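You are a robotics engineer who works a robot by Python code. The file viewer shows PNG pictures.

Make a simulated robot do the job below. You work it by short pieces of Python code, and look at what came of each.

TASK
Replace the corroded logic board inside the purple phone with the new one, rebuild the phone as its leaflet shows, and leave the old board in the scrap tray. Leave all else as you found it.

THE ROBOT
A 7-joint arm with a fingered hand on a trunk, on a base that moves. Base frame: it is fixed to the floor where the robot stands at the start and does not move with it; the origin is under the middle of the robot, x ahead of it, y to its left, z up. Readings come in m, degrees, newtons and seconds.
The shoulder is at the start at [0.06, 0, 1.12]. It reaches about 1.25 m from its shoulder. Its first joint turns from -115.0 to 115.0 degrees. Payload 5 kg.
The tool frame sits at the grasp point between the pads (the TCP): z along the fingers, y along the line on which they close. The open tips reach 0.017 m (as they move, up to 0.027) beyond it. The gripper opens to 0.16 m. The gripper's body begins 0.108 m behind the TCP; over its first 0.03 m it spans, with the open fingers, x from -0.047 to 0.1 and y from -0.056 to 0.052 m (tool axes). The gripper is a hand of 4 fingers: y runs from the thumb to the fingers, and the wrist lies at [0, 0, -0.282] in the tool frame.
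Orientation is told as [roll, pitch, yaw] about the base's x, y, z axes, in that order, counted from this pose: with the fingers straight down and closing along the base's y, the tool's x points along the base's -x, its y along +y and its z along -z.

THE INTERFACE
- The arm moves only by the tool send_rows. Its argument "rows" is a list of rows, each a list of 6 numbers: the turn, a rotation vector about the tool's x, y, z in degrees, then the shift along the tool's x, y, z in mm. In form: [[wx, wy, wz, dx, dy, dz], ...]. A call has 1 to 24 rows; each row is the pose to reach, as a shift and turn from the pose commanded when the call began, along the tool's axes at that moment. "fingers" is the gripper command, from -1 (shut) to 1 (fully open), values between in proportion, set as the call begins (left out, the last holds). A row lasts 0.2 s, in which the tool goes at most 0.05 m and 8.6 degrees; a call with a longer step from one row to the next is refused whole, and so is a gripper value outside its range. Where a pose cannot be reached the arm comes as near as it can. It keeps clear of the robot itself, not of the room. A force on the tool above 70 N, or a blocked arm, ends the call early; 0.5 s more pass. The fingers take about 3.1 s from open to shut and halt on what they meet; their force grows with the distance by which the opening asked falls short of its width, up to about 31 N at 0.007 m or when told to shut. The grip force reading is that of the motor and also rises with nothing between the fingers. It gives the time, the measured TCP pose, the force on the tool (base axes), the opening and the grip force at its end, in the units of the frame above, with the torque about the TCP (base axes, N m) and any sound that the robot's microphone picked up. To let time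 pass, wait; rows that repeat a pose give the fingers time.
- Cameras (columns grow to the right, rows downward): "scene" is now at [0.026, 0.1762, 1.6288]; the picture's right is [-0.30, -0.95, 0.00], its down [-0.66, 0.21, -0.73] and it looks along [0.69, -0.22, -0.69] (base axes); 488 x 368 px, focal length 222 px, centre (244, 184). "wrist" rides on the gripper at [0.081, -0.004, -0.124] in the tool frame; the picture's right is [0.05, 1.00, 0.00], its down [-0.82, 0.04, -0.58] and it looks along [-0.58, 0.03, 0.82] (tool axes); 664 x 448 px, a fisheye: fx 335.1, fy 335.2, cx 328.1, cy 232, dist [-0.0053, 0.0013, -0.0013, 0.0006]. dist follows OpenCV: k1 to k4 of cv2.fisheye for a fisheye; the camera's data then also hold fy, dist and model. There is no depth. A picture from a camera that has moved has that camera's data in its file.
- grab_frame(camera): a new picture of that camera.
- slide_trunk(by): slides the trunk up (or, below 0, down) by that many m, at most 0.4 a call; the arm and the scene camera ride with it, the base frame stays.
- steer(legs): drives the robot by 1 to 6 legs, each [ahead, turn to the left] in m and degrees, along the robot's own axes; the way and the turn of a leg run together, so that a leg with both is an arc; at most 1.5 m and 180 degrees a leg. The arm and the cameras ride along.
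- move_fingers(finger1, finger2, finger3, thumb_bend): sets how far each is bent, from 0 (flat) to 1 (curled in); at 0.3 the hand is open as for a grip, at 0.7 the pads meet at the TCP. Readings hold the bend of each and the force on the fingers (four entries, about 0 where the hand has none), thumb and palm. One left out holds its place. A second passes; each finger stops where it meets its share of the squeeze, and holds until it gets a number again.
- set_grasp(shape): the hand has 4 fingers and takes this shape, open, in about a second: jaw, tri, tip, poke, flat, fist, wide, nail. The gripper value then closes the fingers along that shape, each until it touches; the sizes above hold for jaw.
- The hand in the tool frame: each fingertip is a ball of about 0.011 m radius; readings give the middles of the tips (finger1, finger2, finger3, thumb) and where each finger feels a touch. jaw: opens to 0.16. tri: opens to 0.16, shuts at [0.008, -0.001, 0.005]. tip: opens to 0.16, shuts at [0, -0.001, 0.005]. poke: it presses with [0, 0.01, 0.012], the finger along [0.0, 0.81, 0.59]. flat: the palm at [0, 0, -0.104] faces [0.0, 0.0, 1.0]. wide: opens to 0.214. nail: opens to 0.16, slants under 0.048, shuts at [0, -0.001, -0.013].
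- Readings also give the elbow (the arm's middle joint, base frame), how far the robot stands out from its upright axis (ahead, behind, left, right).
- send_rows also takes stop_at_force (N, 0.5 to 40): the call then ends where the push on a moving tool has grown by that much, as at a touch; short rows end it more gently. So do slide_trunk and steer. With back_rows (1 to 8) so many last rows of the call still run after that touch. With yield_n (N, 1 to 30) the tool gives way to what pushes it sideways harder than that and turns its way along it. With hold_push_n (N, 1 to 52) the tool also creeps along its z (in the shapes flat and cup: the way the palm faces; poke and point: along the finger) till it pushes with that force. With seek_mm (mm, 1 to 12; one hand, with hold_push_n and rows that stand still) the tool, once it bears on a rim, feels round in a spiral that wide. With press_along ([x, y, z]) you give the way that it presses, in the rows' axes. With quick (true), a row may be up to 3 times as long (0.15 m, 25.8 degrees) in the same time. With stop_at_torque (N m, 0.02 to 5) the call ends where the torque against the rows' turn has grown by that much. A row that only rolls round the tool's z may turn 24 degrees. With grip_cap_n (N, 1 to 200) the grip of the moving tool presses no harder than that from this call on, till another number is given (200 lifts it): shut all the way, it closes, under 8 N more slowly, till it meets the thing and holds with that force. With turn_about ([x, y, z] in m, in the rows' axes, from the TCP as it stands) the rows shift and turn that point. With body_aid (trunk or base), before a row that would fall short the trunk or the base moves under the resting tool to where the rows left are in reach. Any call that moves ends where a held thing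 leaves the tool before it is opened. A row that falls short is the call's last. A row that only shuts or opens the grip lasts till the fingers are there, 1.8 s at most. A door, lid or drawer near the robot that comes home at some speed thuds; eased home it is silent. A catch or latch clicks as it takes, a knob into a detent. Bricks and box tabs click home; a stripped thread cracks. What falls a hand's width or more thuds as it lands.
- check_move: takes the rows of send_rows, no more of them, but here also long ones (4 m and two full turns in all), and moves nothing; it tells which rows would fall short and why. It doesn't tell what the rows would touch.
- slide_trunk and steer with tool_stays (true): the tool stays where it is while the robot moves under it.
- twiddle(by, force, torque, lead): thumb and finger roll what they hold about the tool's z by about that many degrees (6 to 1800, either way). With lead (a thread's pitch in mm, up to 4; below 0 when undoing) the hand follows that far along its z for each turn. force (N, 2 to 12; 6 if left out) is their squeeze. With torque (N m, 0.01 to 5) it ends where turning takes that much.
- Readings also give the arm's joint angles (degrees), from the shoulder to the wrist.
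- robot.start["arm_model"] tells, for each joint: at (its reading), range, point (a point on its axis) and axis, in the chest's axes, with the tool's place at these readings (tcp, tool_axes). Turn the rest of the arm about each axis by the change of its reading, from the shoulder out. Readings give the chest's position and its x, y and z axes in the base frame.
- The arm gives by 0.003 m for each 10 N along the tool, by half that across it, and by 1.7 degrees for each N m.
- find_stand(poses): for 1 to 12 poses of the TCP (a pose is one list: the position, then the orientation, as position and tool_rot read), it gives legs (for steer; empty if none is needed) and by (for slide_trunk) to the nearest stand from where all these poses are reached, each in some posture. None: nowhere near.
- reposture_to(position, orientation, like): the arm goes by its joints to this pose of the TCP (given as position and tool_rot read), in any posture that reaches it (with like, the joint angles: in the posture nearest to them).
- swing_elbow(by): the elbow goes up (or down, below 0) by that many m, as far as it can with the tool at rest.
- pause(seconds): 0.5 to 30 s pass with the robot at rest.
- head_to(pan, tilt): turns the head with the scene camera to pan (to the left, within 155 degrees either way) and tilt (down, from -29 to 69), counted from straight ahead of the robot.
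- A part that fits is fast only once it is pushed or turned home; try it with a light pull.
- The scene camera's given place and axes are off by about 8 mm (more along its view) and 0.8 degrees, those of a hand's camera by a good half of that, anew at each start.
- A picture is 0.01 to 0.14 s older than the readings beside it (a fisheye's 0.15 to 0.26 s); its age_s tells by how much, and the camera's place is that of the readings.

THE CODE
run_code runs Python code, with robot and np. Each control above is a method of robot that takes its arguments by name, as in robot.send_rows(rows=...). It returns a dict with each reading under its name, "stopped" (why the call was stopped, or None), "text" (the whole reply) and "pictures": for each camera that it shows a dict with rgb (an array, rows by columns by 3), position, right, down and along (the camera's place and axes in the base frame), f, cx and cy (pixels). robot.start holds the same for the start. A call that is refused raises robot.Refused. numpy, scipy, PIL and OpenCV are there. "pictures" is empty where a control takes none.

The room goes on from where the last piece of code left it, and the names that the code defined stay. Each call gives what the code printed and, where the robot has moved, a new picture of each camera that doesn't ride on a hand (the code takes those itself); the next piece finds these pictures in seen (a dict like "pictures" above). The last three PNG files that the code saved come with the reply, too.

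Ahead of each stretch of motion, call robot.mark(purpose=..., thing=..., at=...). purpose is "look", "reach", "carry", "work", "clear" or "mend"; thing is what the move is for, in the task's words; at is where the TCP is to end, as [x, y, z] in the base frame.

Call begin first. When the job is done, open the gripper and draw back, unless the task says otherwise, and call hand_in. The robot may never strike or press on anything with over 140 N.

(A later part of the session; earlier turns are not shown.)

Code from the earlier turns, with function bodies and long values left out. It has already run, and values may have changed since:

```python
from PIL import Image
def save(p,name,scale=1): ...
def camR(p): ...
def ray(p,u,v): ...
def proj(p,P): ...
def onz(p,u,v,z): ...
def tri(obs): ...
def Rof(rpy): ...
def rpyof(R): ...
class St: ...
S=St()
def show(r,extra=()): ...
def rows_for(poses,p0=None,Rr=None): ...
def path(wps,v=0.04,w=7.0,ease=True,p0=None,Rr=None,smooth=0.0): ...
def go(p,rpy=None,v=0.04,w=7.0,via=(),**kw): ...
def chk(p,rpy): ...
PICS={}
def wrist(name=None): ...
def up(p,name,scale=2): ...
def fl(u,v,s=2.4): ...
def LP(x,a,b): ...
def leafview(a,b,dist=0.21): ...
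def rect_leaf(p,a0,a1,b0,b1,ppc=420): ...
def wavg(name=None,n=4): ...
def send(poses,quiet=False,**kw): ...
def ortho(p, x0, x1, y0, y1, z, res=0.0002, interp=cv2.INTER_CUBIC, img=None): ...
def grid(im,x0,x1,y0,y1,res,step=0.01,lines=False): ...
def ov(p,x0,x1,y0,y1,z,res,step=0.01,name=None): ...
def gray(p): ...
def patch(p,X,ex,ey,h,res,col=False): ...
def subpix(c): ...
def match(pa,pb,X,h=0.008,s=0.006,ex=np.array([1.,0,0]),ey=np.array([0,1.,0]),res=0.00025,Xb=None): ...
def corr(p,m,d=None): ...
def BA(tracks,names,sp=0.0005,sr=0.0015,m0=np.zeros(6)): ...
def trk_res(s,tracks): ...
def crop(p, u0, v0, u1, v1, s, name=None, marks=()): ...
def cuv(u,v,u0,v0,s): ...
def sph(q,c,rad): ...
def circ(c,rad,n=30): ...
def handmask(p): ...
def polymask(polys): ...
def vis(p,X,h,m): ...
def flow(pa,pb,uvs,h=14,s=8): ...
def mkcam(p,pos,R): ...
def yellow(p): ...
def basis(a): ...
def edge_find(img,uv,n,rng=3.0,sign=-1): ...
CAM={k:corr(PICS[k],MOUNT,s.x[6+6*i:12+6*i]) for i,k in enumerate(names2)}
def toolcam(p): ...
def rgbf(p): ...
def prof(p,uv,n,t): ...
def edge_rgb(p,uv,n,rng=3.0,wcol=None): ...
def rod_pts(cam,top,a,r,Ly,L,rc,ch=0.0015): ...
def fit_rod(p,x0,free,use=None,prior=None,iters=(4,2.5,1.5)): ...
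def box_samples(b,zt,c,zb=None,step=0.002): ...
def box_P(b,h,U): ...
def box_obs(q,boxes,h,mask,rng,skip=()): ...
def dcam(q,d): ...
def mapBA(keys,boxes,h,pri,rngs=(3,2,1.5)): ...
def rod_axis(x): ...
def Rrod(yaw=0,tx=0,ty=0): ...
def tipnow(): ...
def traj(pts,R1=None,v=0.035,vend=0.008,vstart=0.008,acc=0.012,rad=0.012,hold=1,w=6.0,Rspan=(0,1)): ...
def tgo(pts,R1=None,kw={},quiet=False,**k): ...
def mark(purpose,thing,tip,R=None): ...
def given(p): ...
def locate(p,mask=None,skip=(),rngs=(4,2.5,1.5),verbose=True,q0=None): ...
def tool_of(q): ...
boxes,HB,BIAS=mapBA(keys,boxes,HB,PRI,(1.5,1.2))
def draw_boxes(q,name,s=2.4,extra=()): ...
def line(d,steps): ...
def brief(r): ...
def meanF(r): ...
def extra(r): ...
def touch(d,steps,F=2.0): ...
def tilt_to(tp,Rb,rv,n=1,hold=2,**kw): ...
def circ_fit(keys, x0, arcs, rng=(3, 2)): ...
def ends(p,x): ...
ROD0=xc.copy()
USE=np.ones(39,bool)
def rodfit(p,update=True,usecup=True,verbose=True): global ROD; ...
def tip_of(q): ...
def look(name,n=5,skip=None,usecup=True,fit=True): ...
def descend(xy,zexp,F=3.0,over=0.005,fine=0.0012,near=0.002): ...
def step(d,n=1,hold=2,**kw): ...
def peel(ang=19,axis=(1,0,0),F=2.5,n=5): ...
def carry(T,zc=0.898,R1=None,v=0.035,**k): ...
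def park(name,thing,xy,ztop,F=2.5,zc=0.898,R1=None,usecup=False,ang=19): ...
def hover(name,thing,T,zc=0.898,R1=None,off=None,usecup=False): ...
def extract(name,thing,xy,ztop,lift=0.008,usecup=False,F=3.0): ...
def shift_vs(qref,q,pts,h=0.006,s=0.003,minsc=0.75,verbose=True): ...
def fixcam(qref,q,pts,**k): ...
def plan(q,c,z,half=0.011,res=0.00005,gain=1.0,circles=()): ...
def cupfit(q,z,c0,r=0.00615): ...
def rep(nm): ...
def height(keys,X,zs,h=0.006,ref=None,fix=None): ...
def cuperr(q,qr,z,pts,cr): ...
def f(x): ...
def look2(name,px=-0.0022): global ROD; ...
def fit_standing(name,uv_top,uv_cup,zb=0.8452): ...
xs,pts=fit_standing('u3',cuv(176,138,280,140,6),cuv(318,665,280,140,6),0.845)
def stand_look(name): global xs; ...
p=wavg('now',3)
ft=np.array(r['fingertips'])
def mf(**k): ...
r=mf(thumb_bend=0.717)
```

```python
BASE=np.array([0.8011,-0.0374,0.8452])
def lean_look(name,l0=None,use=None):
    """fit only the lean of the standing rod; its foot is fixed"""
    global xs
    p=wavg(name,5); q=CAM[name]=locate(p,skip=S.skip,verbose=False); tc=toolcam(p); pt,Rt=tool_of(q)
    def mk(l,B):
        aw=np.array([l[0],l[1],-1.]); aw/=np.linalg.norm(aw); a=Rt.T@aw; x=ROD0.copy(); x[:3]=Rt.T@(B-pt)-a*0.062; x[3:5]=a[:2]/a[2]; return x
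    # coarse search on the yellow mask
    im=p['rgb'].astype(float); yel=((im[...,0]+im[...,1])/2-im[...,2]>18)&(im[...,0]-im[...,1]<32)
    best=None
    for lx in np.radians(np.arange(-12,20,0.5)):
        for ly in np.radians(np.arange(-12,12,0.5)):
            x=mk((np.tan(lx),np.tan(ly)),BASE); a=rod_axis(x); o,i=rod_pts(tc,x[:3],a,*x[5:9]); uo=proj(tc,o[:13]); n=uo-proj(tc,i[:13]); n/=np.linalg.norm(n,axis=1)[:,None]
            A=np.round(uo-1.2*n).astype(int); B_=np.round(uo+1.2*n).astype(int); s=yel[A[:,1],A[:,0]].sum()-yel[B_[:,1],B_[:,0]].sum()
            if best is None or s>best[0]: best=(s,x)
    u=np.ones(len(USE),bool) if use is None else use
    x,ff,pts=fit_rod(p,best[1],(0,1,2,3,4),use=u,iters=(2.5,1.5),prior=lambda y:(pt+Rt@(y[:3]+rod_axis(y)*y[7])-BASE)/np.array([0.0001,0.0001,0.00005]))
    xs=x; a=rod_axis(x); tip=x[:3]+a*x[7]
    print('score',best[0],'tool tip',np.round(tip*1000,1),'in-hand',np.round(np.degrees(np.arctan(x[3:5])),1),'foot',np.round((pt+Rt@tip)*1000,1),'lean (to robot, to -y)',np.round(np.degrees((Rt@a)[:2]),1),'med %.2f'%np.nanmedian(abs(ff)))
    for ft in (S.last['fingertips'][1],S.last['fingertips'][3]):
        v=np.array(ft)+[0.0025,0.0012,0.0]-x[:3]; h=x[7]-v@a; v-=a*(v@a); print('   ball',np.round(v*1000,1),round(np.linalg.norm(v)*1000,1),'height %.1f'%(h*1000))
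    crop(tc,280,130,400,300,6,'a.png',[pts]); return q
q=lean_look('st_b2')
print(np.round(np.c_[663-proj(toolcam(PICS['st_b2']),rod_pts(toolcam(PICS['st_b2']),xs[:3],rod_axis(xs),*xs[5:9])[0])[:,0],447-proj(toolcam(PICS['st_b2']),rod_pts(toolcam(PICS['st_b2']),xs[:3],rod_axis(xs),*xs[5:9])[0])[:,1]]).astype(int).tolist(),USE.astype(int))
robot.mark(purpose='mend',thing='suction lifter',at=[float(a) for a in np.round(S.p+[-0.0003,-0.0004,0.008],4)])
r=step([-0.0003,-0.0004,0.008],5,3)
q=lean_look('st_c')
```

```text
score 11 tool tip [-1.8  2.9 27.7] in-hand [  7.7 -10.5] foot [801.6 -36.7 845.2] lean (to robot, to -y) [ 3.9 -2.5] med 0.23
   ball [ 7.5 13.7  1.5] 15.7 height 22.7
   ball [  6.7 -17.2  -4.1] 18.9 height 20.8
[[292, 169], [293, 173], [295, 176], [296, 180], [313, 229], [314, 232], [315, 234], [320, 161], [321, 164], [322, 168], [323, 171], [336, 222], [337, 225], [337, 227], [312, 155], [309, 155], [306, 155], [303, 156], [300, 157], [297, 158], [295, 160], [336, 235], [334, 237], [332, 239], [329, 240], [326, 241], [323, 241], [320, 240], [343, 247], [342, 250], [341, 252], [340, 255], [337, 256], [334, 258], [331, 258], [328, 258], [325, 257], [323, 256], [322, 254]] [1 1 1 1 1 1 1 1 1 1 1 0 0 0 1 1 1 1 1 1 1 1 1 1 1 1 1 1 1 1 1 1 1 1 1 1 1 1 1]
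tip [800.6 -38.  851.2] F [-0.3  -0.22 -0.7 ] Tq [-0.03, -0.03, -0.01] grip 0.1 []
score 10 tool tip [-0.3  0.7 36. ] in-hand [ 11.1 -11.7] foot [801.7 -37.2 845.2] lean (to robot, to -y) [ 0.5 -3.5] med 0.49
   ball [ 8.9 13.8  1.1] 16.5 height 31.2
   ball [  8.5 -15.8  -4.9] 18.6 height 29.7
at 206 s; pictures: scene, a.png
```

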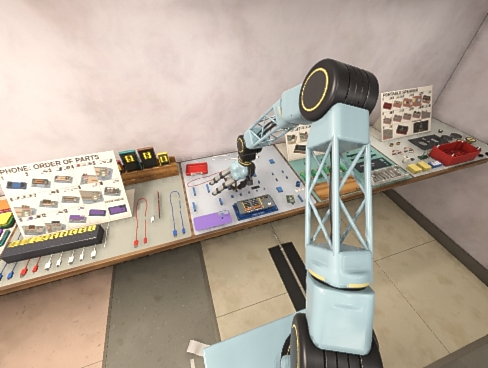

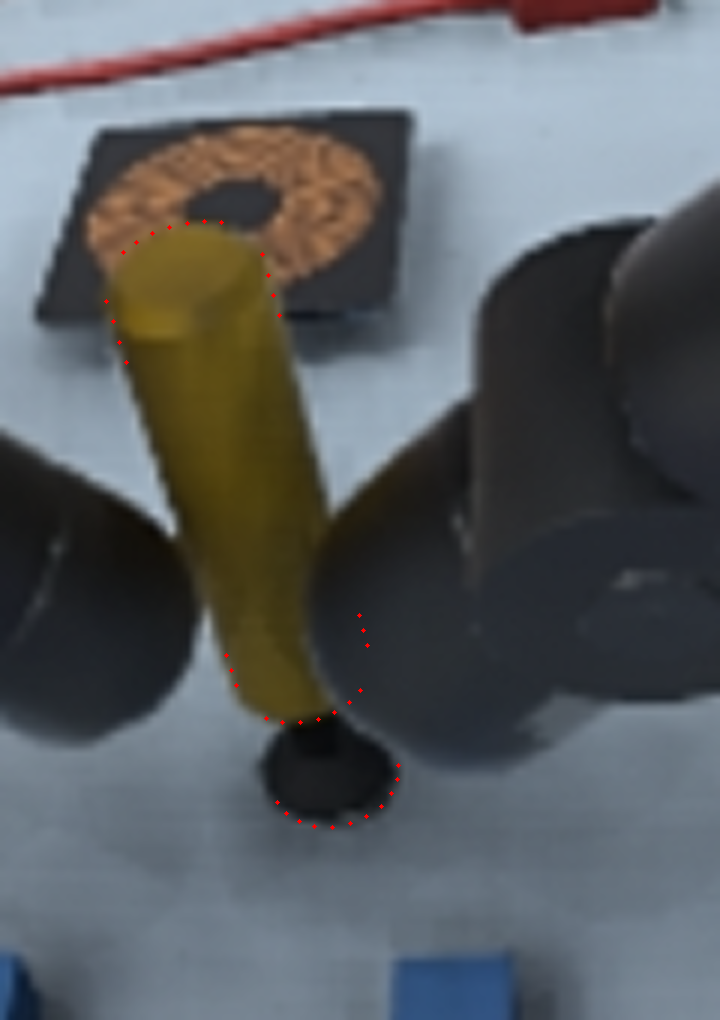

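```python
u=np.ones(39,bool); u[[11,12,13,21,22,23]]=False
def refit(name,sig=(0.003,0.003,0.0001),B=None,show_=None):
    global xs
    B=BASE if B is None else B
    p=PICS[name]; q=CAM[name]; pt,Rt=tool_of(q); tc=toolcam(p)
    x,ff,pts=fit_rod(p,xs,(0,1,2,3,4),use=u,iters=(3,2,1.5),prior=lambda y:(pt+Rt@(y[:3]+rod_axis(y)*y[7])-B)/np.array(sig))
    a=rod_axis(x); tip=x[:3]+a*x[7]
    print(name,'tool tip',np.round(tip*1000,1),'in-hand',np.round(np.degrees(np.arctan(x[3:5])),1),'foot',np.round((pt+Rt@tip)*1000,1),'lean',np.round(np.degrees((Rt@a)[:2]),1),'med %.2f'%np.nanmedian(abs(ff)),'tool',np.round(pt*1000,1))
    for ft in (S.last['fingertips'][1],S.last['fingertips'][3]):
        v=np.array(ft)+[0.0025,0.0012,0.0]-x[:3]; h=x[7]-v@a; v-=a*(v@a); print('   ball',np.round(v*1000,1),round(np.linalg.norm(v)*1000,1),'height %.1f'%(h*1000))
    if show_: crop(tc,280,130,400,300,6,show_,[pts])
    return x
x1=refit('st_c',show_='a.png'); x2=refit('st_c',(0.0001,0.0001,0.003))
for k in ('st_a','st_b2','st_c'): print(k,np.round(tool_of(CAM[k])[0]*1000,2),np.round(rpyof(tool_of(CAM[k])[1]),2))
print(S.last['position'],S.last['fingertips'])
Image.fromarray(np.hstack([plan(CAM[k],BASE,0.8452,half=0.012,gain=2.0,circles=[(BASE,0.00615)]) for k in ('st_a','st_b2','st_c')])).save('b.png')
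```

```text
st_c tool tip [-0.8  1.  36.1] in-hand [ 10.2 -11.1] foot [802.1 -36.9 845.2] lean [ 1.4 -3. ] med 0.27 tool [794.2 -42.8 880. ]
   ball [ 8.9 13.7  1.1] 16.4 height 31.2
   ball [  8.5 -15.9  -4.7] 18.6 height 30.0
st_c tool tip [ 0.   0.7 34.9] in-hand [ 10.  -11.2] foot [801.1 -37.3 846.2] lean [ 1.6 -3.2] med 0.29 tool [794.2 -42.8 880. ]
   ball [ 7.8 14.1  1.4] 16.2 height 30.2
   ball [  7.4 -15.5  -4.4] 17.7 height 29.0
st_a [794.37 -43.17 871.29] [  8.03 -11.43  -0.95]
st_b2 [794.36 -43.27 871.31] [  8.05 -11.44  -0.95]
st_c [794.18 -42.84 879.99] [  8.07 -11.5   -0.99]
[0.7964, -0.0425, 0.8776] [[0.0299, 0.1248, -0.0145], [0.0002, 0.0195, 0.0071], [-0.03, 0.1235, -0.0151], [0.0, -0.0104, 0.0025]]
at 206 s; pictures: a.png, b.png
```

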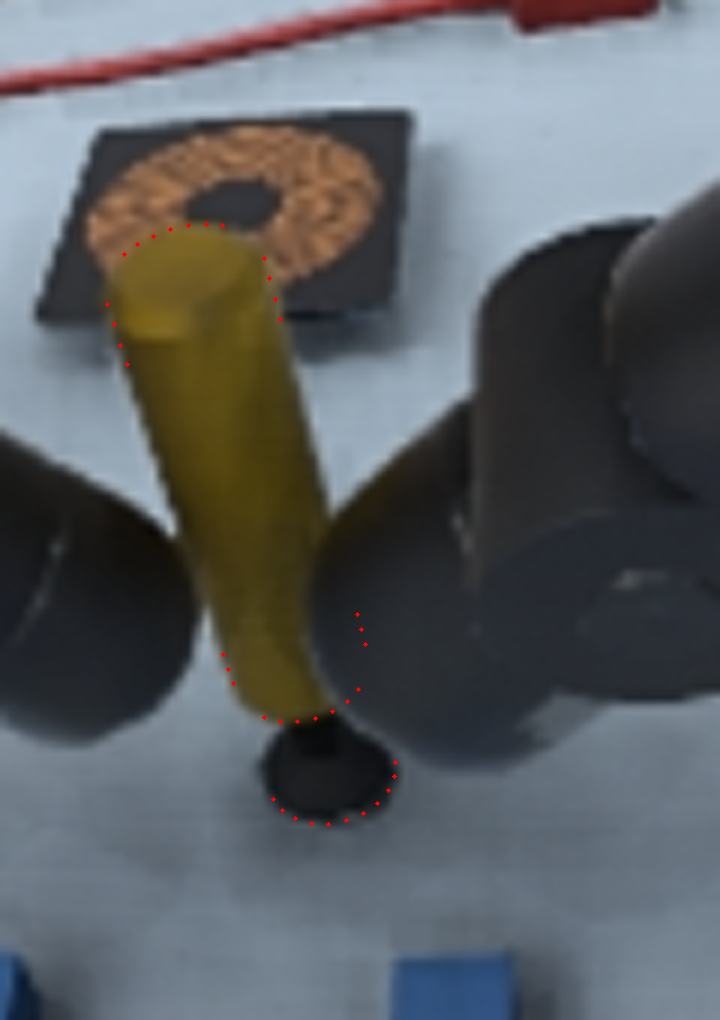

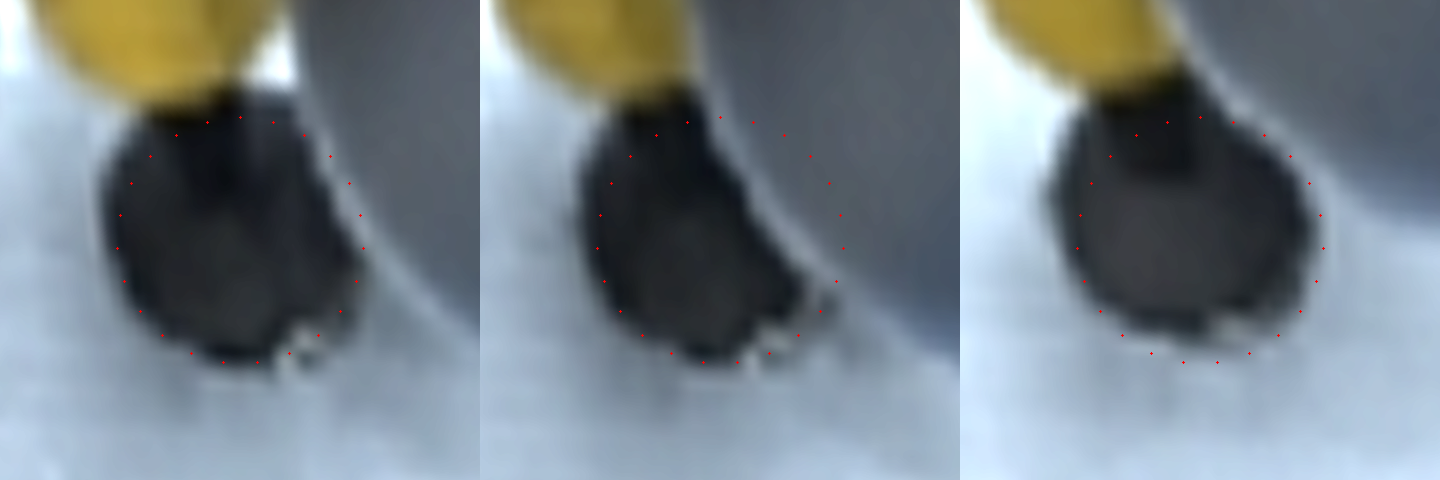

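```python
def sl(name,sig=(0.003,0.003,0.0001)):
    global xs
    p=wavg(name,5); CAM[name]=locate(p,skip=S.skip,verbose=False); tc=toolcam(p)
    xs,_,_=fit_rod(p,xs,(0,1,2,3,4),use=u,prior=lambda y:np.array([(y[2]-xs[2])/0.001]),iters=(7,4,2.5))
    xs=refit(name,sig,show_='a.png'); ft=np.array(S.last['fingertips']); print('f2',ft[1]*1000,'th',ft[3]*1000,'D %.1f'%(np.linalg.norm(ft[1]-ft[3])*1000))
    return CAM[name]
xs=x1
robot.mark(purpose='mend',thing='suction lifter',at=[float(a) for a in np.round(S.p+[-0.002,-0.0015,0],4)])
r=step([-0.002,-0.0015,0],3,3)
q=sl('st_d')
Image.fromarray(np.hstack([plan(CAM[k],BASE,0.8452,half=0.012,gain=2.0,circles=[(BASE,0.00615)]) for k in ('st_c','st_d')])).save('b.png')
```

```text
tip [798.6 -39.5 851.2] F [ 0.17  0.42 -0.38] Tq [-0.01, 0.0, 0.03] grip 0.1 []
st_d tool tip [-2.6  2.6 36.2] in-hand [ 7.7 -9. ] foot [802.3 -36.7 845.2] lean [ 3.9 -1. ] med 0.24 tool [792.6 -44.1 879.5]
   ball [ 9.3 13.4  0.9] 16.4 height 30.6
   ball [  9.1 -16.5  -3.8] 19.2 height 30.5
f2 [ 0.2 19.5  7.1] th [  0.  -10.4   2.5] D 30.3
at 208 s; pictures: scene, a.png, b.png
```

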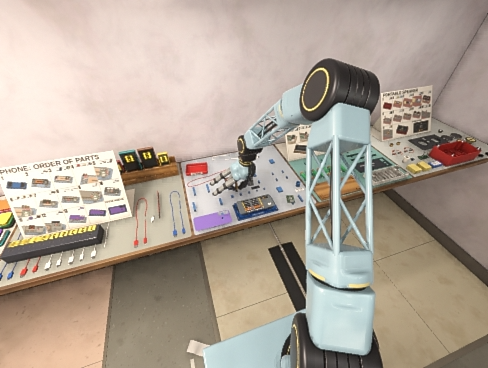

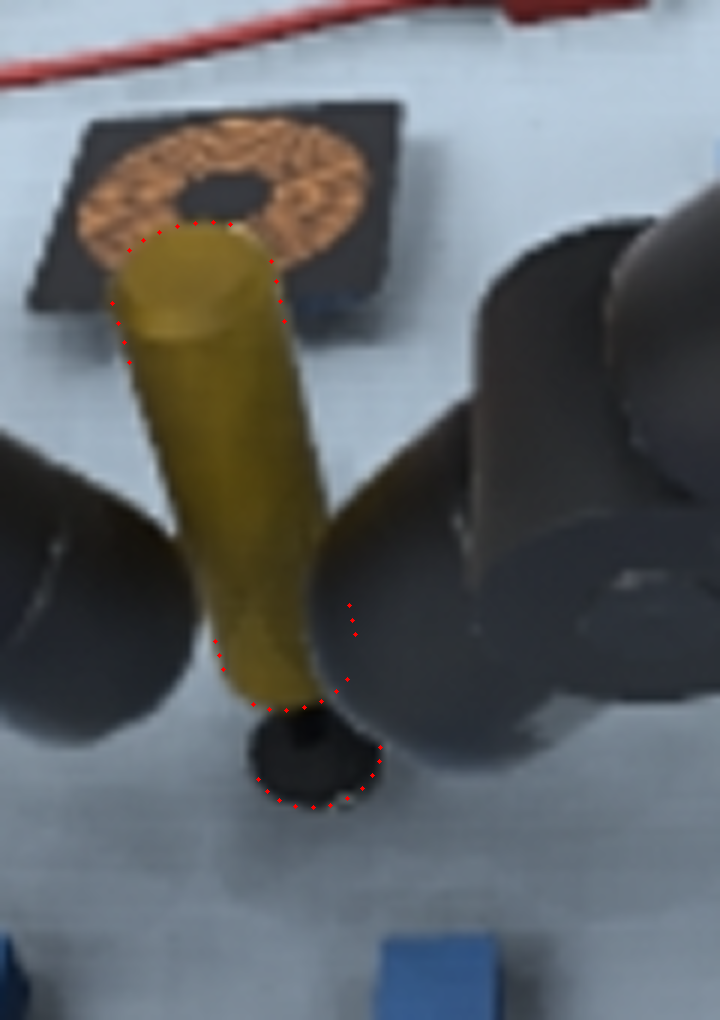

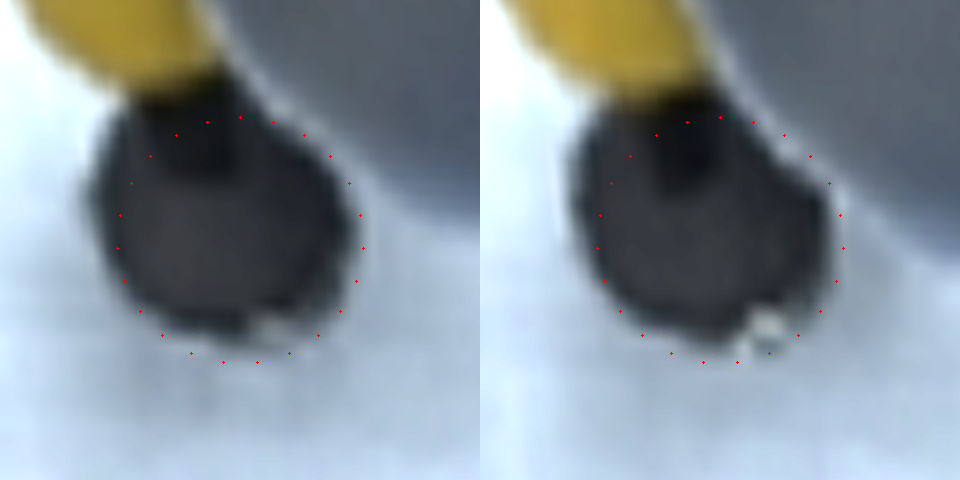

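```python
BASE=np.array([0.8022,-0.0368,0.8452])
robot.mark(purpose='mend',thing='suction lifter',at=[float(a) for a in np.round(S.p+[0.001,0,0],4)])
r=mf(thumb_bend=0.706)
r=step([0.001,0,0],2,3)
q=sl('st_e')
```

```text
f2 [ 0.2 19.5  7.1] th [ -0.5 -13.2   4.1] D 32.8 ['bend: [0.02, 0.65, 0.02, 0.7]', 'finger forces: [0.0, 0.0, 0.0, 0.0, 0.0, 0.1]'] []
tip [799.6 -39.5 851.2] F [ 0.15  0.21 -0.09] Tq [-0.05, 0.0, 0.01] grip 0.0 []
st_e tool tip [-1.4  2.4 35.8] in-hand [10.5 -9.6] foot [802.  -37.2 845.2] lean [ 1.1 -1.5] med 0.40 tool [793.5 -44.4 879.4]
   ball [ 9.5 13.4  0.5] 16.5 height 30.1
   ball [  8.4 -18.9  -4.7] 21.3 height 27.8
f2 [ 0.2 19.5  7.1] th [ -0.5 -13.2   4.1] D 32.8
at 210 s; pictures: scene, a.png
```

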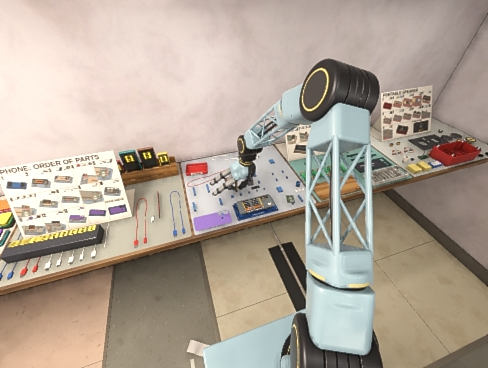

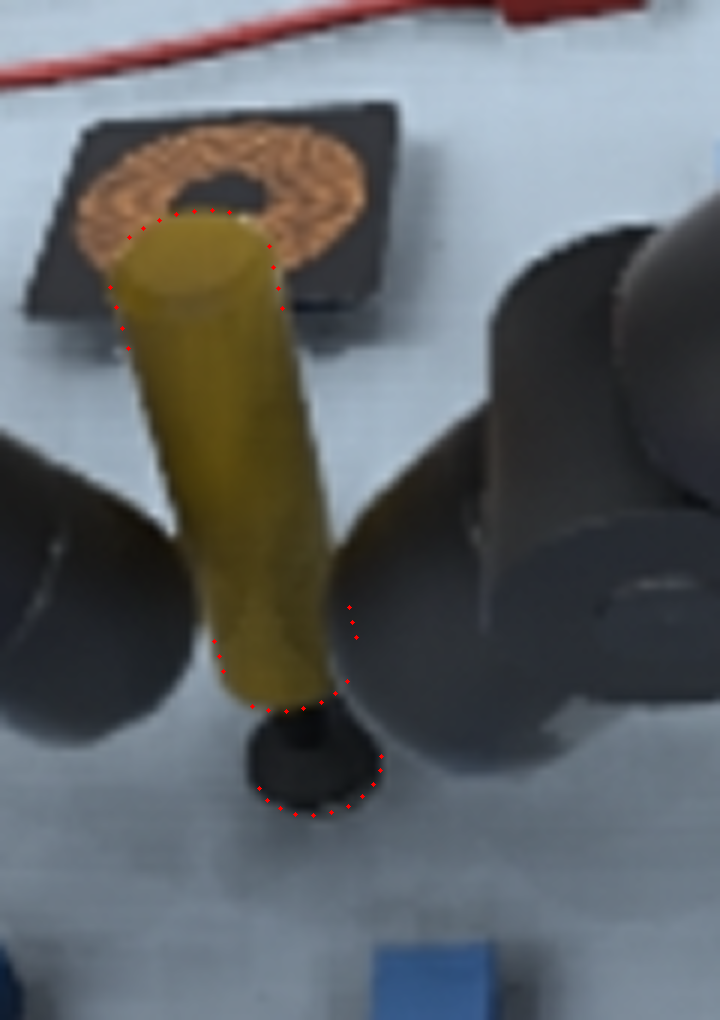

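```python
robot.mark(purpose='mend',thing='suction lifter',at=[float(a) for a in np.round(S.p+[-0.0012,-0.0013,0],4)])
r=step([-0.0012,-0.0013,0],2,4)
q=sl('st_f')
```

```text
tip [798.4 -40.8 851.2] F [-0.19  0.06 -0.12] Tq [-0.01, -0.02, -0.02] grip 0.0 []
st_f tool tip [-2.8  3.3 36. ] in-hand [ 8.  -7.8] foot [802.2 -36.8 845.2] lean [3.5 0.1] med 0.20 tool [792.3 -45.  879.2]
   ball [ 9.6 13.3  0.5] 16.4 height 29.9
   ball [  8.7 -19.2  -3.9] 21.5 height 28.5
f2 [ 0.2 19.5  7.1] th [ -0.5 -13.2   4.1] D 32.8
at 211 s; pictures: scene, a.png
```

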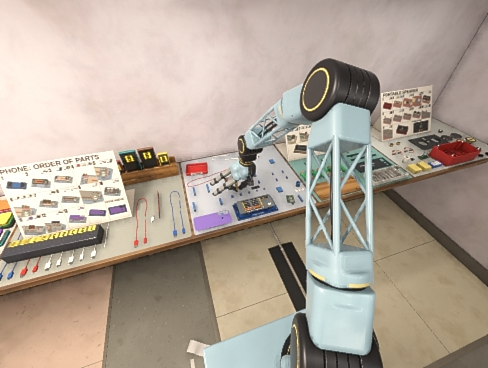

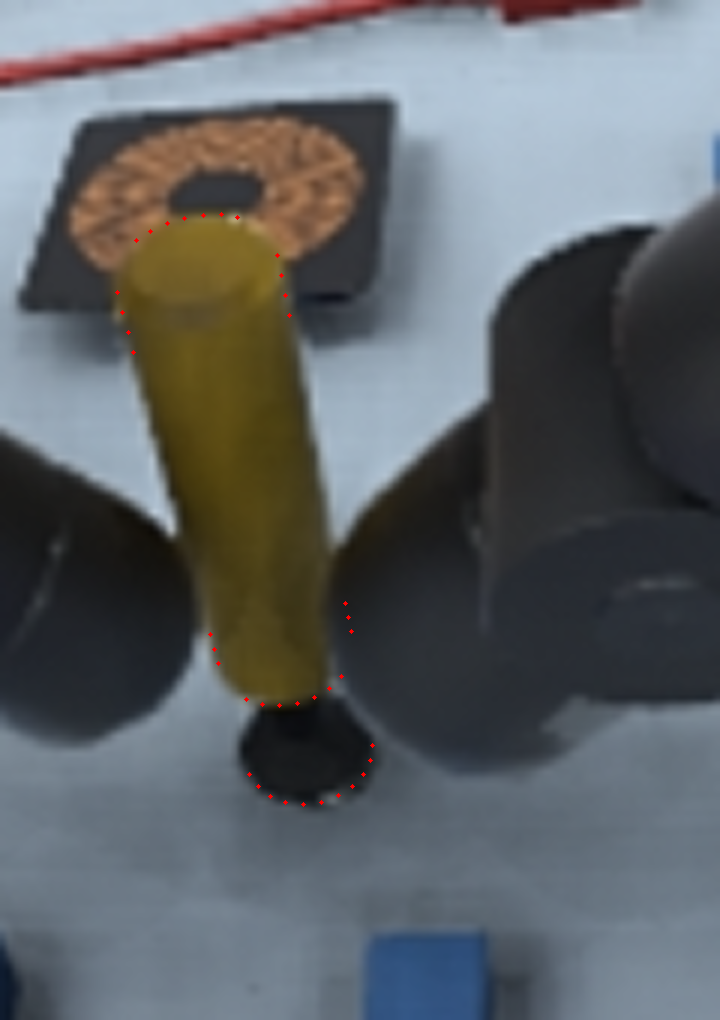

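```python
robot.mark(purpose='mend',thing='suction lifter',at=[float(a) for a in np.round(S.p+[0,-0.002,0],4)])
r=step([0,-0.002,0],3,4)
q=sl('st_g')
```

```text
tip [798.4 -42.8 851.2] F [ 0.05  0.13 -0.05] Tq [0.01, -0.01, -0.01] grip 0.0 []
st_g tool tip [-4.   5.6 36.1] in-hand [ 7.7 -4.5] foot [802.6 -37.2 845.2] lean [3.8 3.5] med 0.31 tool [791.6 -47.6 878.7]
   ball [10.5 12.9 -0.4] 16.6 height 28.9
   ball [  9.9 -19.9  -2.9] 22.4 height 29.5
f2 [ 0.2 19.5  7.1] th [ -0.5 -13.2   4.1] D 32.8
at 212 s; pictures: scene, a.png
```

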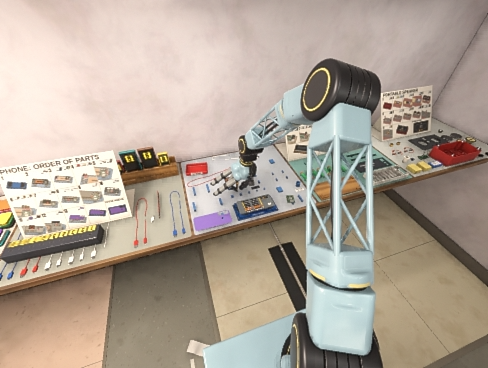

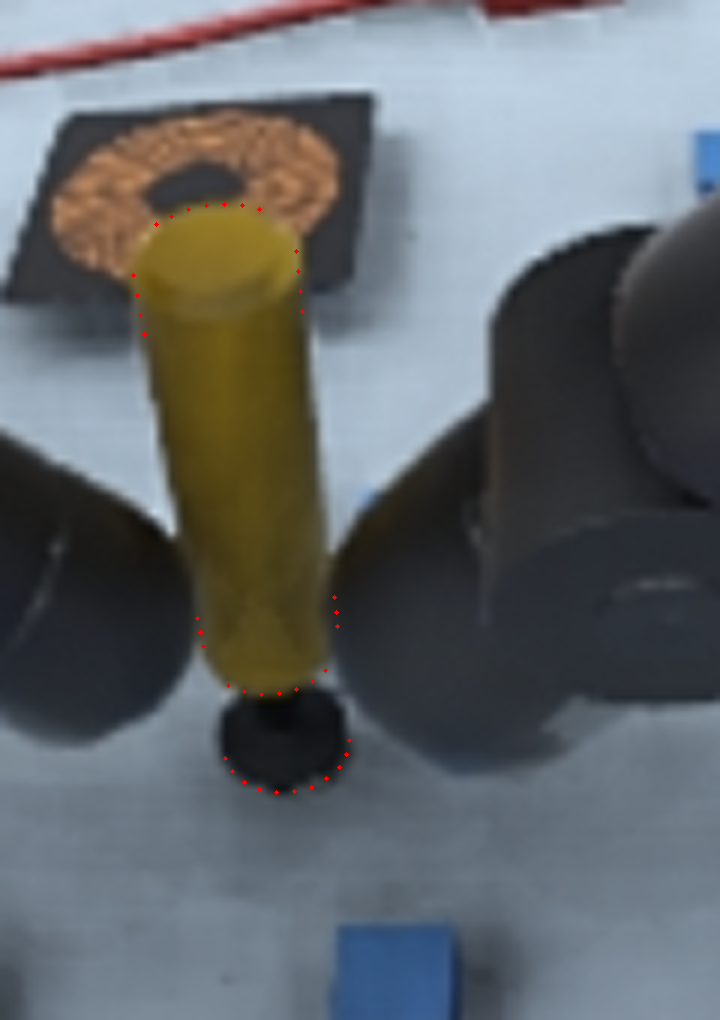

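```python
robot.mark(purpose='mend',thing='suction lifter',at=[float(a) for a in np.round(S.p+[0.0035,0.004,0.0005],4)])
r=step([0.0035,0.004,0.0005],5,3)
q=sl('st_h')
```

```text
tip [801.9 -38.8 851.7] F [ 0.12  0.28 -0.15] Tq [-0.01, -0.03, 0.03] grip 0.0 []
st_h tool tip [-1.  -0.  35.4] in-hand [  8.  -12.4] foot [803.5 -38.9 845.2] lean [ 3.5 -4.4] med 0.14 tool [795.4 -43.7 879.3]
   ball [ 8.  14.1  2. ] 16.3 height 31.2
   ball [  6.7 -17.8  -4.9] 19.6 height 27.3
f2 [ 0.2 19.5  7.1] th [ -0.5 -13.2   4.1] D 32.8
at 214 s; pictures: scene, a.png
```

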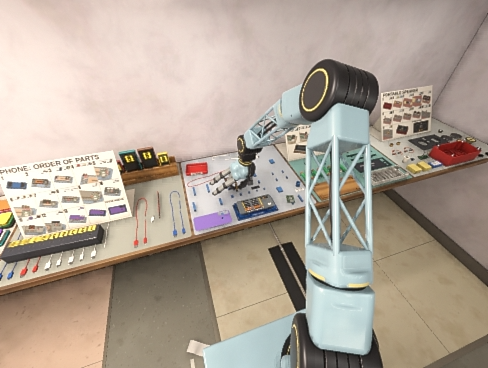

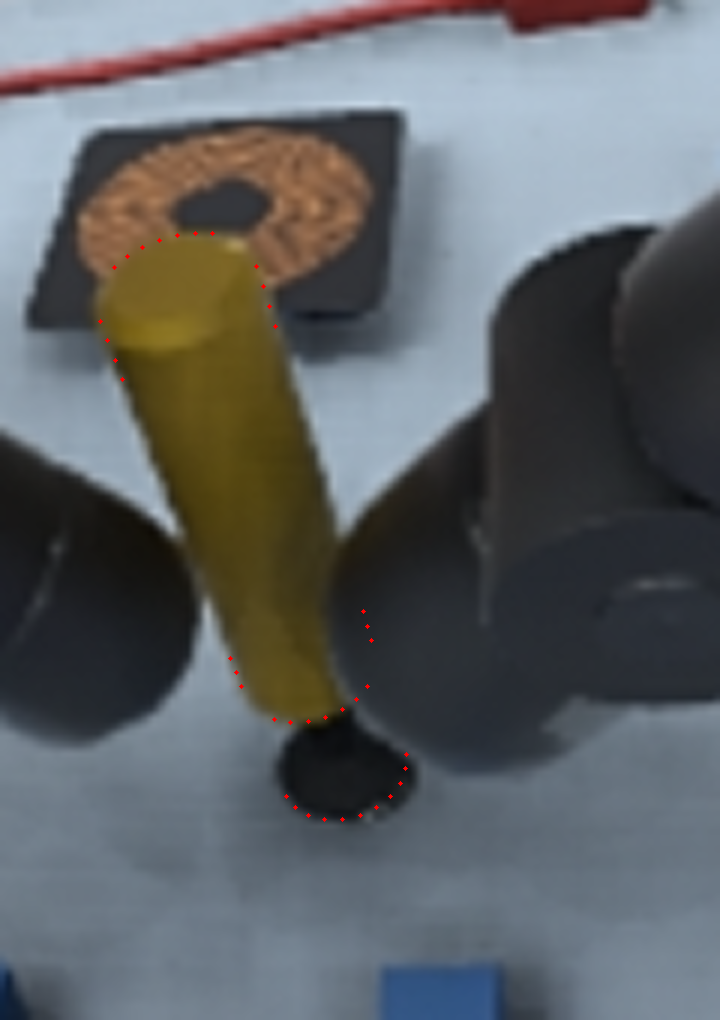

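```python
BASE=np.array([0.8035,-0.0389,0.8452])
robot.mark(purpose='mend',thing='suction lifter',at=[float(a) for a in np.round(S.p+[0.0028,0.0,0.0],4)])
r=step([0.0028,0.0,0.0],4,3)
q=sl('st_i')
```

```text
tip [804.7 -38.8 851.7] F [-0.21  0.17 -0.14] Tq [0.03, -0.02, 0.01] grip 0.0 []
st_i tool tip [ 1.7 -0.  35.1] in-hand [ 13.9 -12.9] foot [803.8 -39.2 845.2] lean [-2.3 -4.7] med 0.35 tool [798.5 -44.  879.6]
   ball [ 8.3 14.   1.2] 16.3 height 30.7
   ball [  6.6 -17.8  -5.7] 19.8 height 26.6
f2 [ 0.2 19.5  7.1] th [ -0.5 -13.2   4.1] D 32.8
at 216 s; pictures: scene, a.png
```

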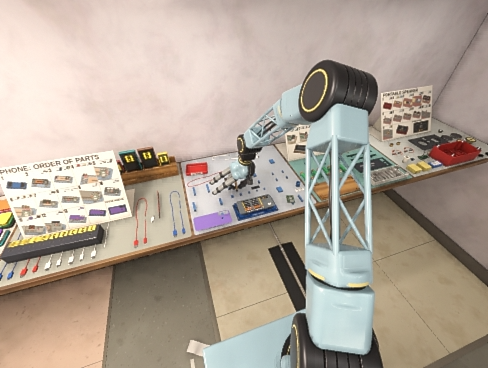

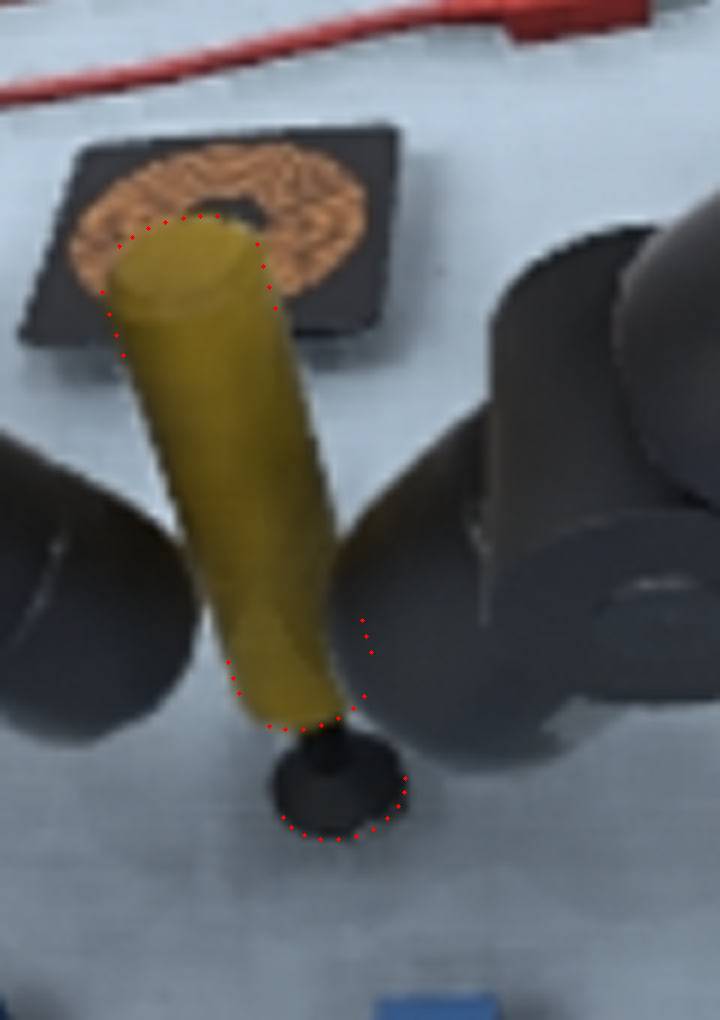

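```python
def gapvis(name):
    p=PICS[name]; im=p['rgb'][::-1,::-1].astype(float)
    return crop(p,300,200,360,260,12)
r=mf(thumb_bend=0.7035)
q=sl('st_j')
Image.fromarray(np.hstack([gapvis('st_i'),gapvis('st_j')])).save('b.png')
```

```text
f2 [ 0.2 19.5  7.1] th [ -0.5 -13.2   4.1] D 32.8 ['bend: [0.02, 0.65, 0.02, 0.7]', 'finger forces: [0.1, 0.0, 0.0, 0.0, 0.0, 0.0]'] []
st_j tool tip [ 1.7 -0.  35.1] in-hand [ 14.2 -13. ] foot [803.9 -39.3 845.2] lean [-2.5 -4.7] med 0.26 tool [798.5 -44.1 879.6]
   ball [ 8.4 14.   1.1] 16.4 height 30.7
   ball [  6.7 -17.8  -5.8] 19.9 height 26.6
f2 [ 0.2 19.5  7.1] th [ -0.5 -13.2   4.1] D 32.8
at 217 s; pictures: scene, a.png, b.png
```

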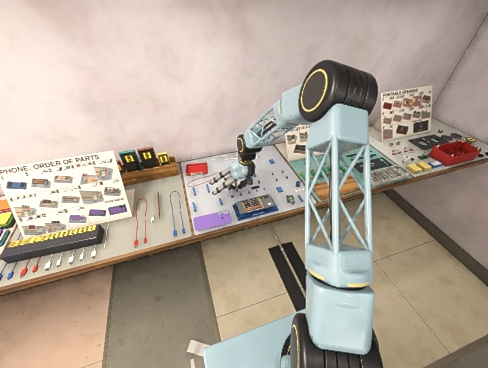

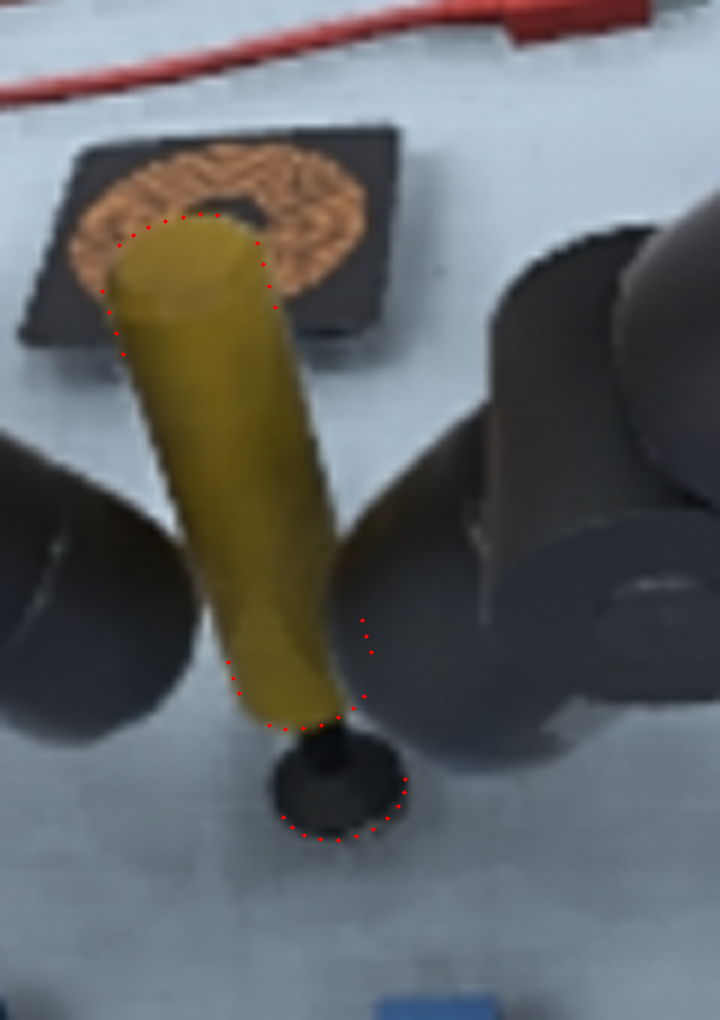

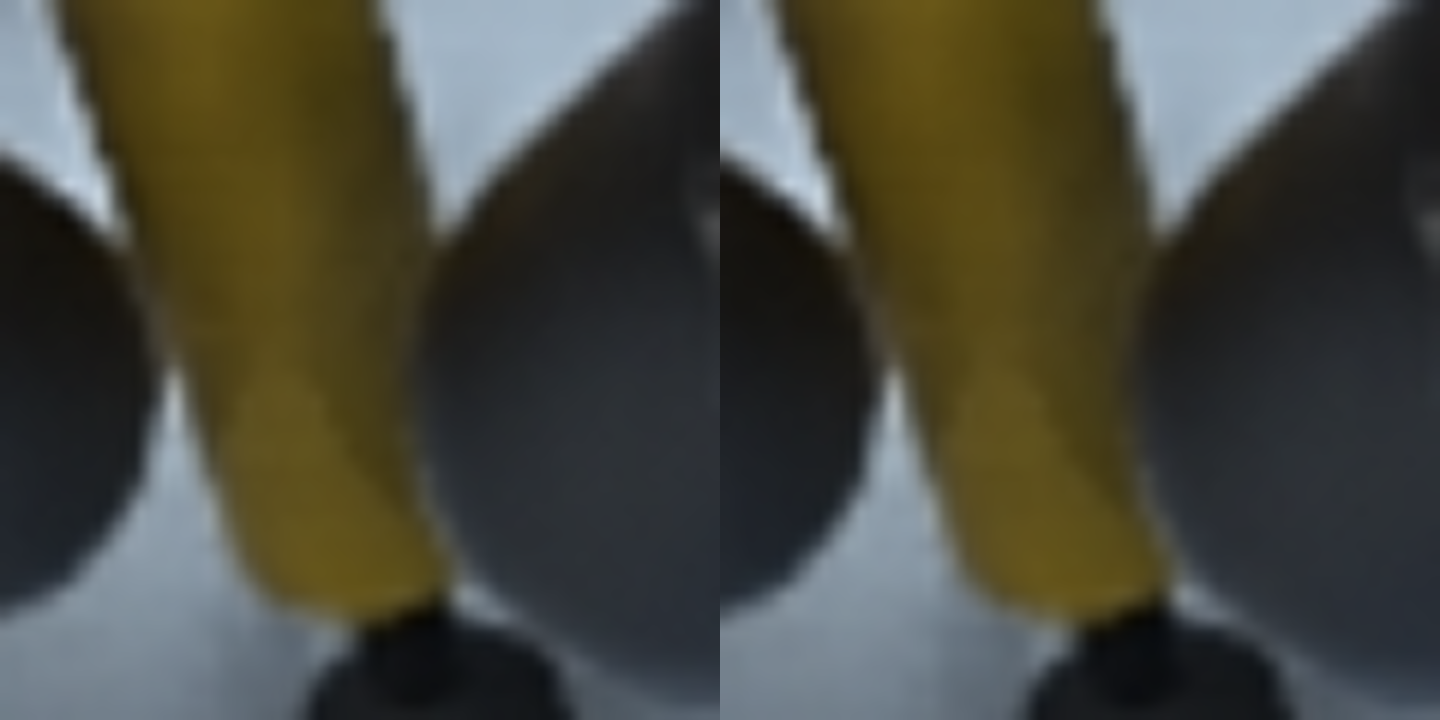

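```python
r=mf(thumb_bend=0.700)
q=sl('st_k')
Image.fromarray(np.hstack([gapvis('st_j'),gapvis('st_k')])).save('b.png')
```

```text
f2 [ 0.2 19.5  7.1] th [ -0.5 -13.2   4.1] D 32.8 ['bend: [0.02, 0.65, 0.02, 0.7]', 'finger forces: [0.1, 0.1, 0.0, 0.0, 0.0, 0.1]'] []
st_k tool tip [ 1.7 -0.1 35.1] in-hand [ 14.4 -13.1] foot [803.8 -39.3 845.2] lean [-2.7 -4.8] med 0.29 tool [798.5 -44.  879.6]
   ball [ 8.4 14.   1.1] 16.4 height 30.8
   ball [  6.7 -17.8  -5.9] 19.9 height 26.6
f2 [ 0.2 19.5  7.1] th [ -0.5 -13.2   4.1] D 32.8
at 217 s; pictures: scene, a.png, b.png
```

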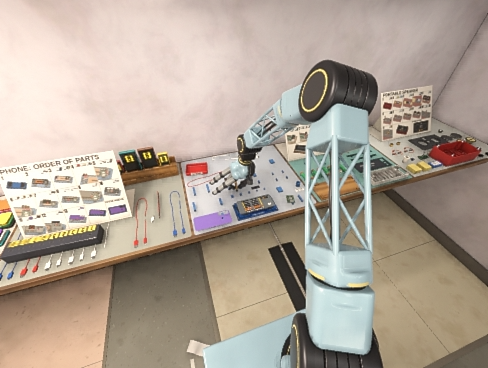

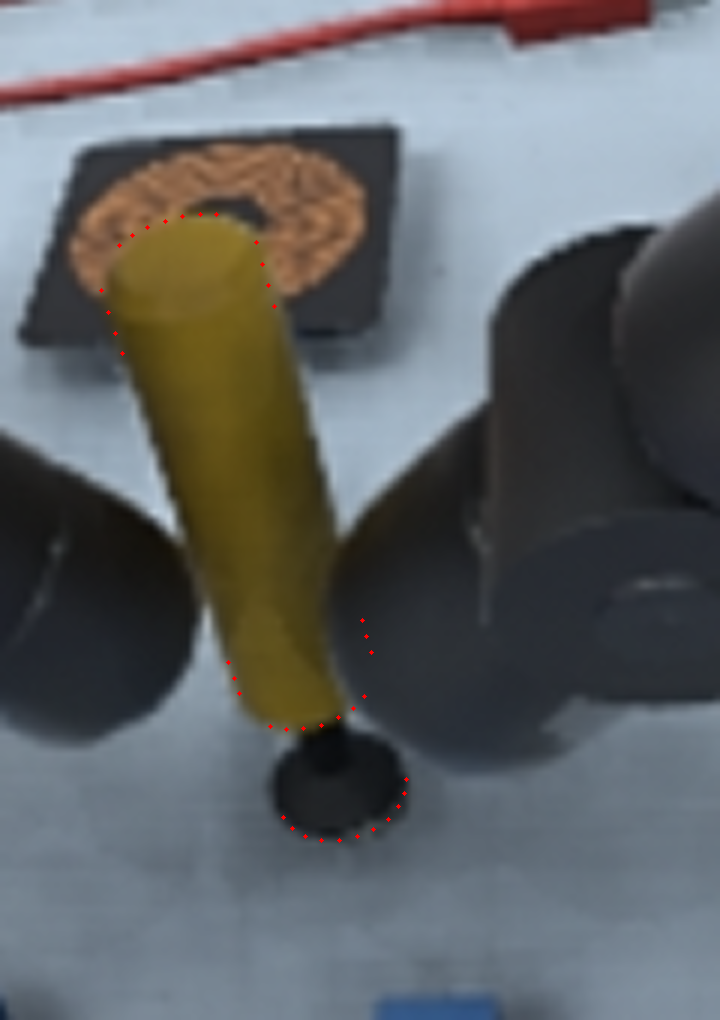

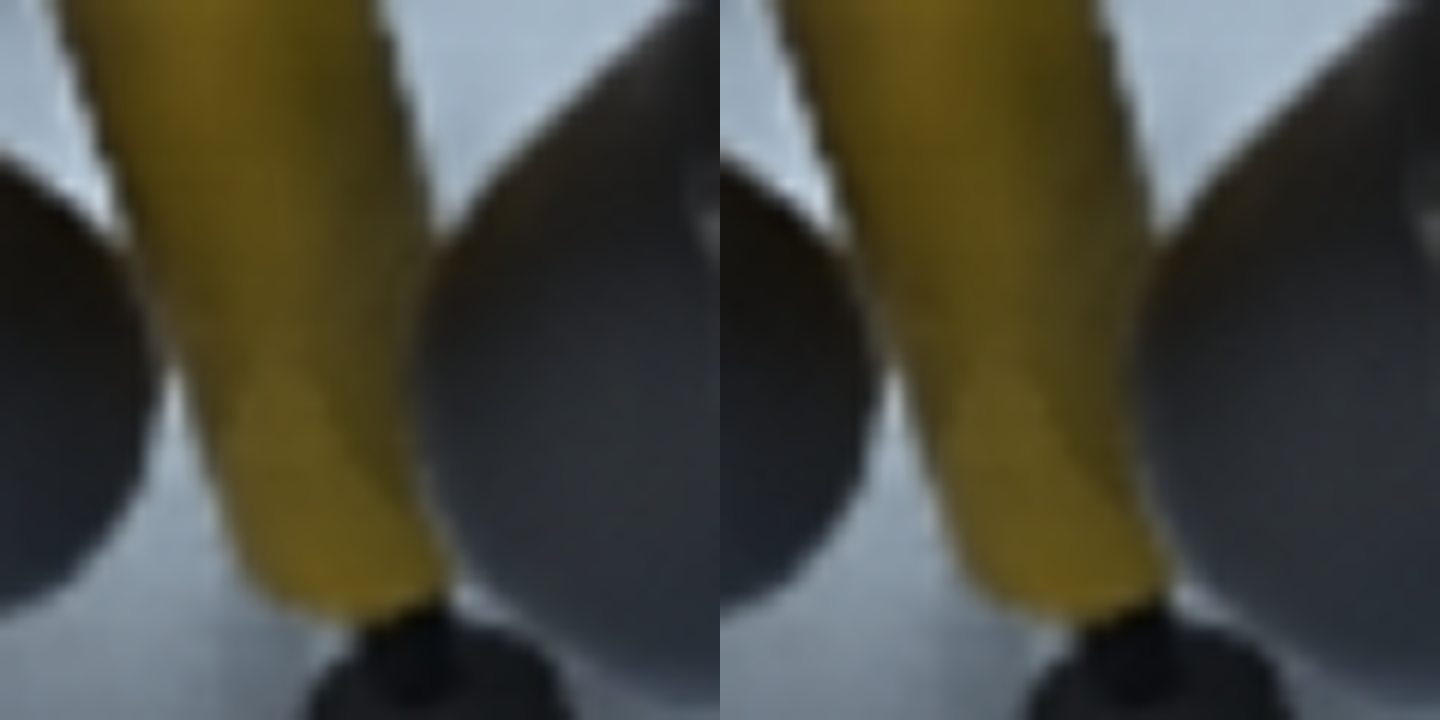

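```python
robot.mark(purpose='mend',thing='suction lifter',at=[float(a) for a in np.round(S.p+[-0.0042,-0.0008,0.0],4)])
r=step([-0.0042,-0.0008,0.0],4,3)
q=sl('st_l')
for c_,kw,r_ in S.log[-40:]:
    t=[l for l in r_['text'].split('\n') if l.startswith('touch')]
    print(r_['text'].split('\n')[0],kw,r_['finger_force'],t)
```

```text
tip [800.5 -39.6 851.7] F [-0.28  0.18 -0.13] Tq [0.02, 0.0, -0.02] grip 0.0 []
st_l tool tip [-4.4 -0.3 36.9] in-hand [  7.8 -12. ] foot [805.3 -39.6 845.2] lean [ 3.8 -3.9] med 0.24 tool [793.7 -44.3 880.2]
   ball [11.4 14.3  1.5] 18.3 height 32.3
   ball [ 10.2 -17.6  -5.1] 21.0 height 28.5
f2 [ 0.2 19.5  7.1] th [ -0.5 -13.2   4.1] D 32.8
clock: 166.6 {} 30.8 ['touch: [-, [-0.0013, 0.0068, 0.0057], -, [0.0002, -0.0057, 0.0027]]']
clock: 167.3 {} 30.9 ['touch: [-, [-0.002, 0.007, 0.0048], -, [-0.0004, -0.0056, 0.0032]]']
clock: 168.2 {} 30.8 ['touch: [-, [-0.0004, 0.008, 0.0048], -, [-0.0007, -0.006, 0.0027]]']
clock: 168.9 {} 31.1 ['touch: [-, [-0.0009, 0.0077, 0.0047], -, [0.0001, -0.0057, 0.0031]]']
clock: 169.7 {} 30.7 ['touch: [-, [-0.0004, 0.0073, 0.0048], -, [-0.0004, -0.0059, 0.0033]]']
clock: 171.6 {} 31.2 ['touch: [-, [-0.0007, 0.0071, 0.0045], -, [0.0005, -0.0056, 0.0031]]']
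clock: 172.3 {} 30.7 ['touch: [-, [-0.0005, 0.0068, 0.0053], -, [-0.0001, -0.0063, 0.0027]]']
clock: 173.2 {} 31.4 ['touch: [-, [-0.0008, 0.0069, 0.0043], -, [-0.0001, -0.0057, 0.0027]]']
clock: 173.9 {} 30.7 ['touch: [-, [-0.0007, 0.0069, 0.0034], -, [-0.0004, -0.0064, 0.0032]]']
clock: 174.6 {} 31.6 ['touch: [-, [-0.0011, 0.0073, 0.0056], -, [0.0002, -0.0061, 0.0032]]']
clock: 175.3 {} 31.0 ['touch: [-, [-0.0009, 0.0069, 0.0057], -, [0.0004, -0.0059, 0.0035]]']
clock: 176.0 {} 30.8 ['touch: [-, [-0.0019, 0.0078, 0.005], -, [0.0004, -0.0058, 0.0029]]']
clock: 176.7 {} 31.2 ['touch: [-, [-0.0006, 0.0068, 0.0055], -, [0.0007, -0.006, 0.0028]]']
clock: 177.3 {} 30.8 ['touch: [-, [-0.0014, 0.0064, 0.0044], -, [0.0002, -0.0059, 0.0035]]']
clock: 178.9 {'hold_push_n': 2.5} 31.2 ['touch: [-, [-0.0006, 0.0067, 0.0037], -, [0.0001, -0.006, 0.0033]]']
clock: 179.9 {} 30.5 ['touch: [-, [-0.0012, 0.007, 0.0039], -, [0.0001, -0.0061, 0.0032]]']
clock: 182.1 {} 31.1 ['touch: [-, [-0.0011, 0.0069, 0.0039], -, [-0.0014, -0.0061, 0.0025]]']
clock: 183.6 {'stop_at_force': 2.0} 31.3 ['touch: [-, [-0.001, 0.0069, 0.0042], -, [0.0001, -0.0056, 0.0025]]']
clock: 184.5 {} 31.2 ['touch: [-, [-0.0016, 0.0078, 0.0046], -, [-0.0007, -0.0051, 0.0032]]']
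clock: 185.5 {} 31.1 ['touch: [-, [-0.0013, 0.0066, 0.0035], -, [-0.0013, -0.0051, 0.0023]]']
clock: 186.3 {} 31.1 ['touch: [-, [-0.0004, 0.0079, 0.0046], -, [-0.0006, -0.0053, 0.0015]]']
clock: 187.2 {} 30.7 ['touch: [-, [-0.0013, 0.0086, 0.0043], -, [-0.0007, -0.0036, 0.0016]]']
clock: 188.1 {} 31.0 ['touch: [-, [-0.0033, 0.0108, 0.0051], -, [-0.0023, -0.0012, 0.0009]]']
clock: 189.2 {} 30.7 ['touch: [-, [-0.0024, 0.0096, 0.0061], -, [-0.0036, -0.0014, 0.001]]']
clock: 190.7 {} 13.9 ['touch: [-, [-0.0028, 0.0079, 0.0056], -, [-0.0031, -0.0032, 0.0033]]']
clock: 192.6 {} 13.9 ['touch: [-, [-0.0034, 0.0084, 0.0056], -, [-0.0045, -0.0031, 0.0024]]']
clock: 193.7 {'stop_at_force': 1.5} 13.9 ['touch: [-, [-0.0045, 0.0079, 0.0068], -, [-0.004, -0.0034, 0.0028]]']
clock: 194.5 {} 17.4 ['touch: [-, [-0.0042, 0.0092, 0.0056], -, [-0.0039, -0.0026, 0.003]]']
clock: 196.4 {'fingers': -0.76} 0.0 []
clock: 199.8 {} 0.0 []
clock: 201.3 {} 0.1 []
clock: 202.8 {} 0.0 []
clock: 206.3 {} 0.1 []
clock: 207.6 {} 0.1 []
clock: 209.6 {} 0.0 []
clock: 210.9 {} 0.0 []
clock: 212.4 {} 0.0 []
clock: 214.1 {} 0.0 []
clock: 215.6 {} 0.0 []
clock: 218.9 {} 0.0 []
at 219 s; pictures: scene, a.png
```

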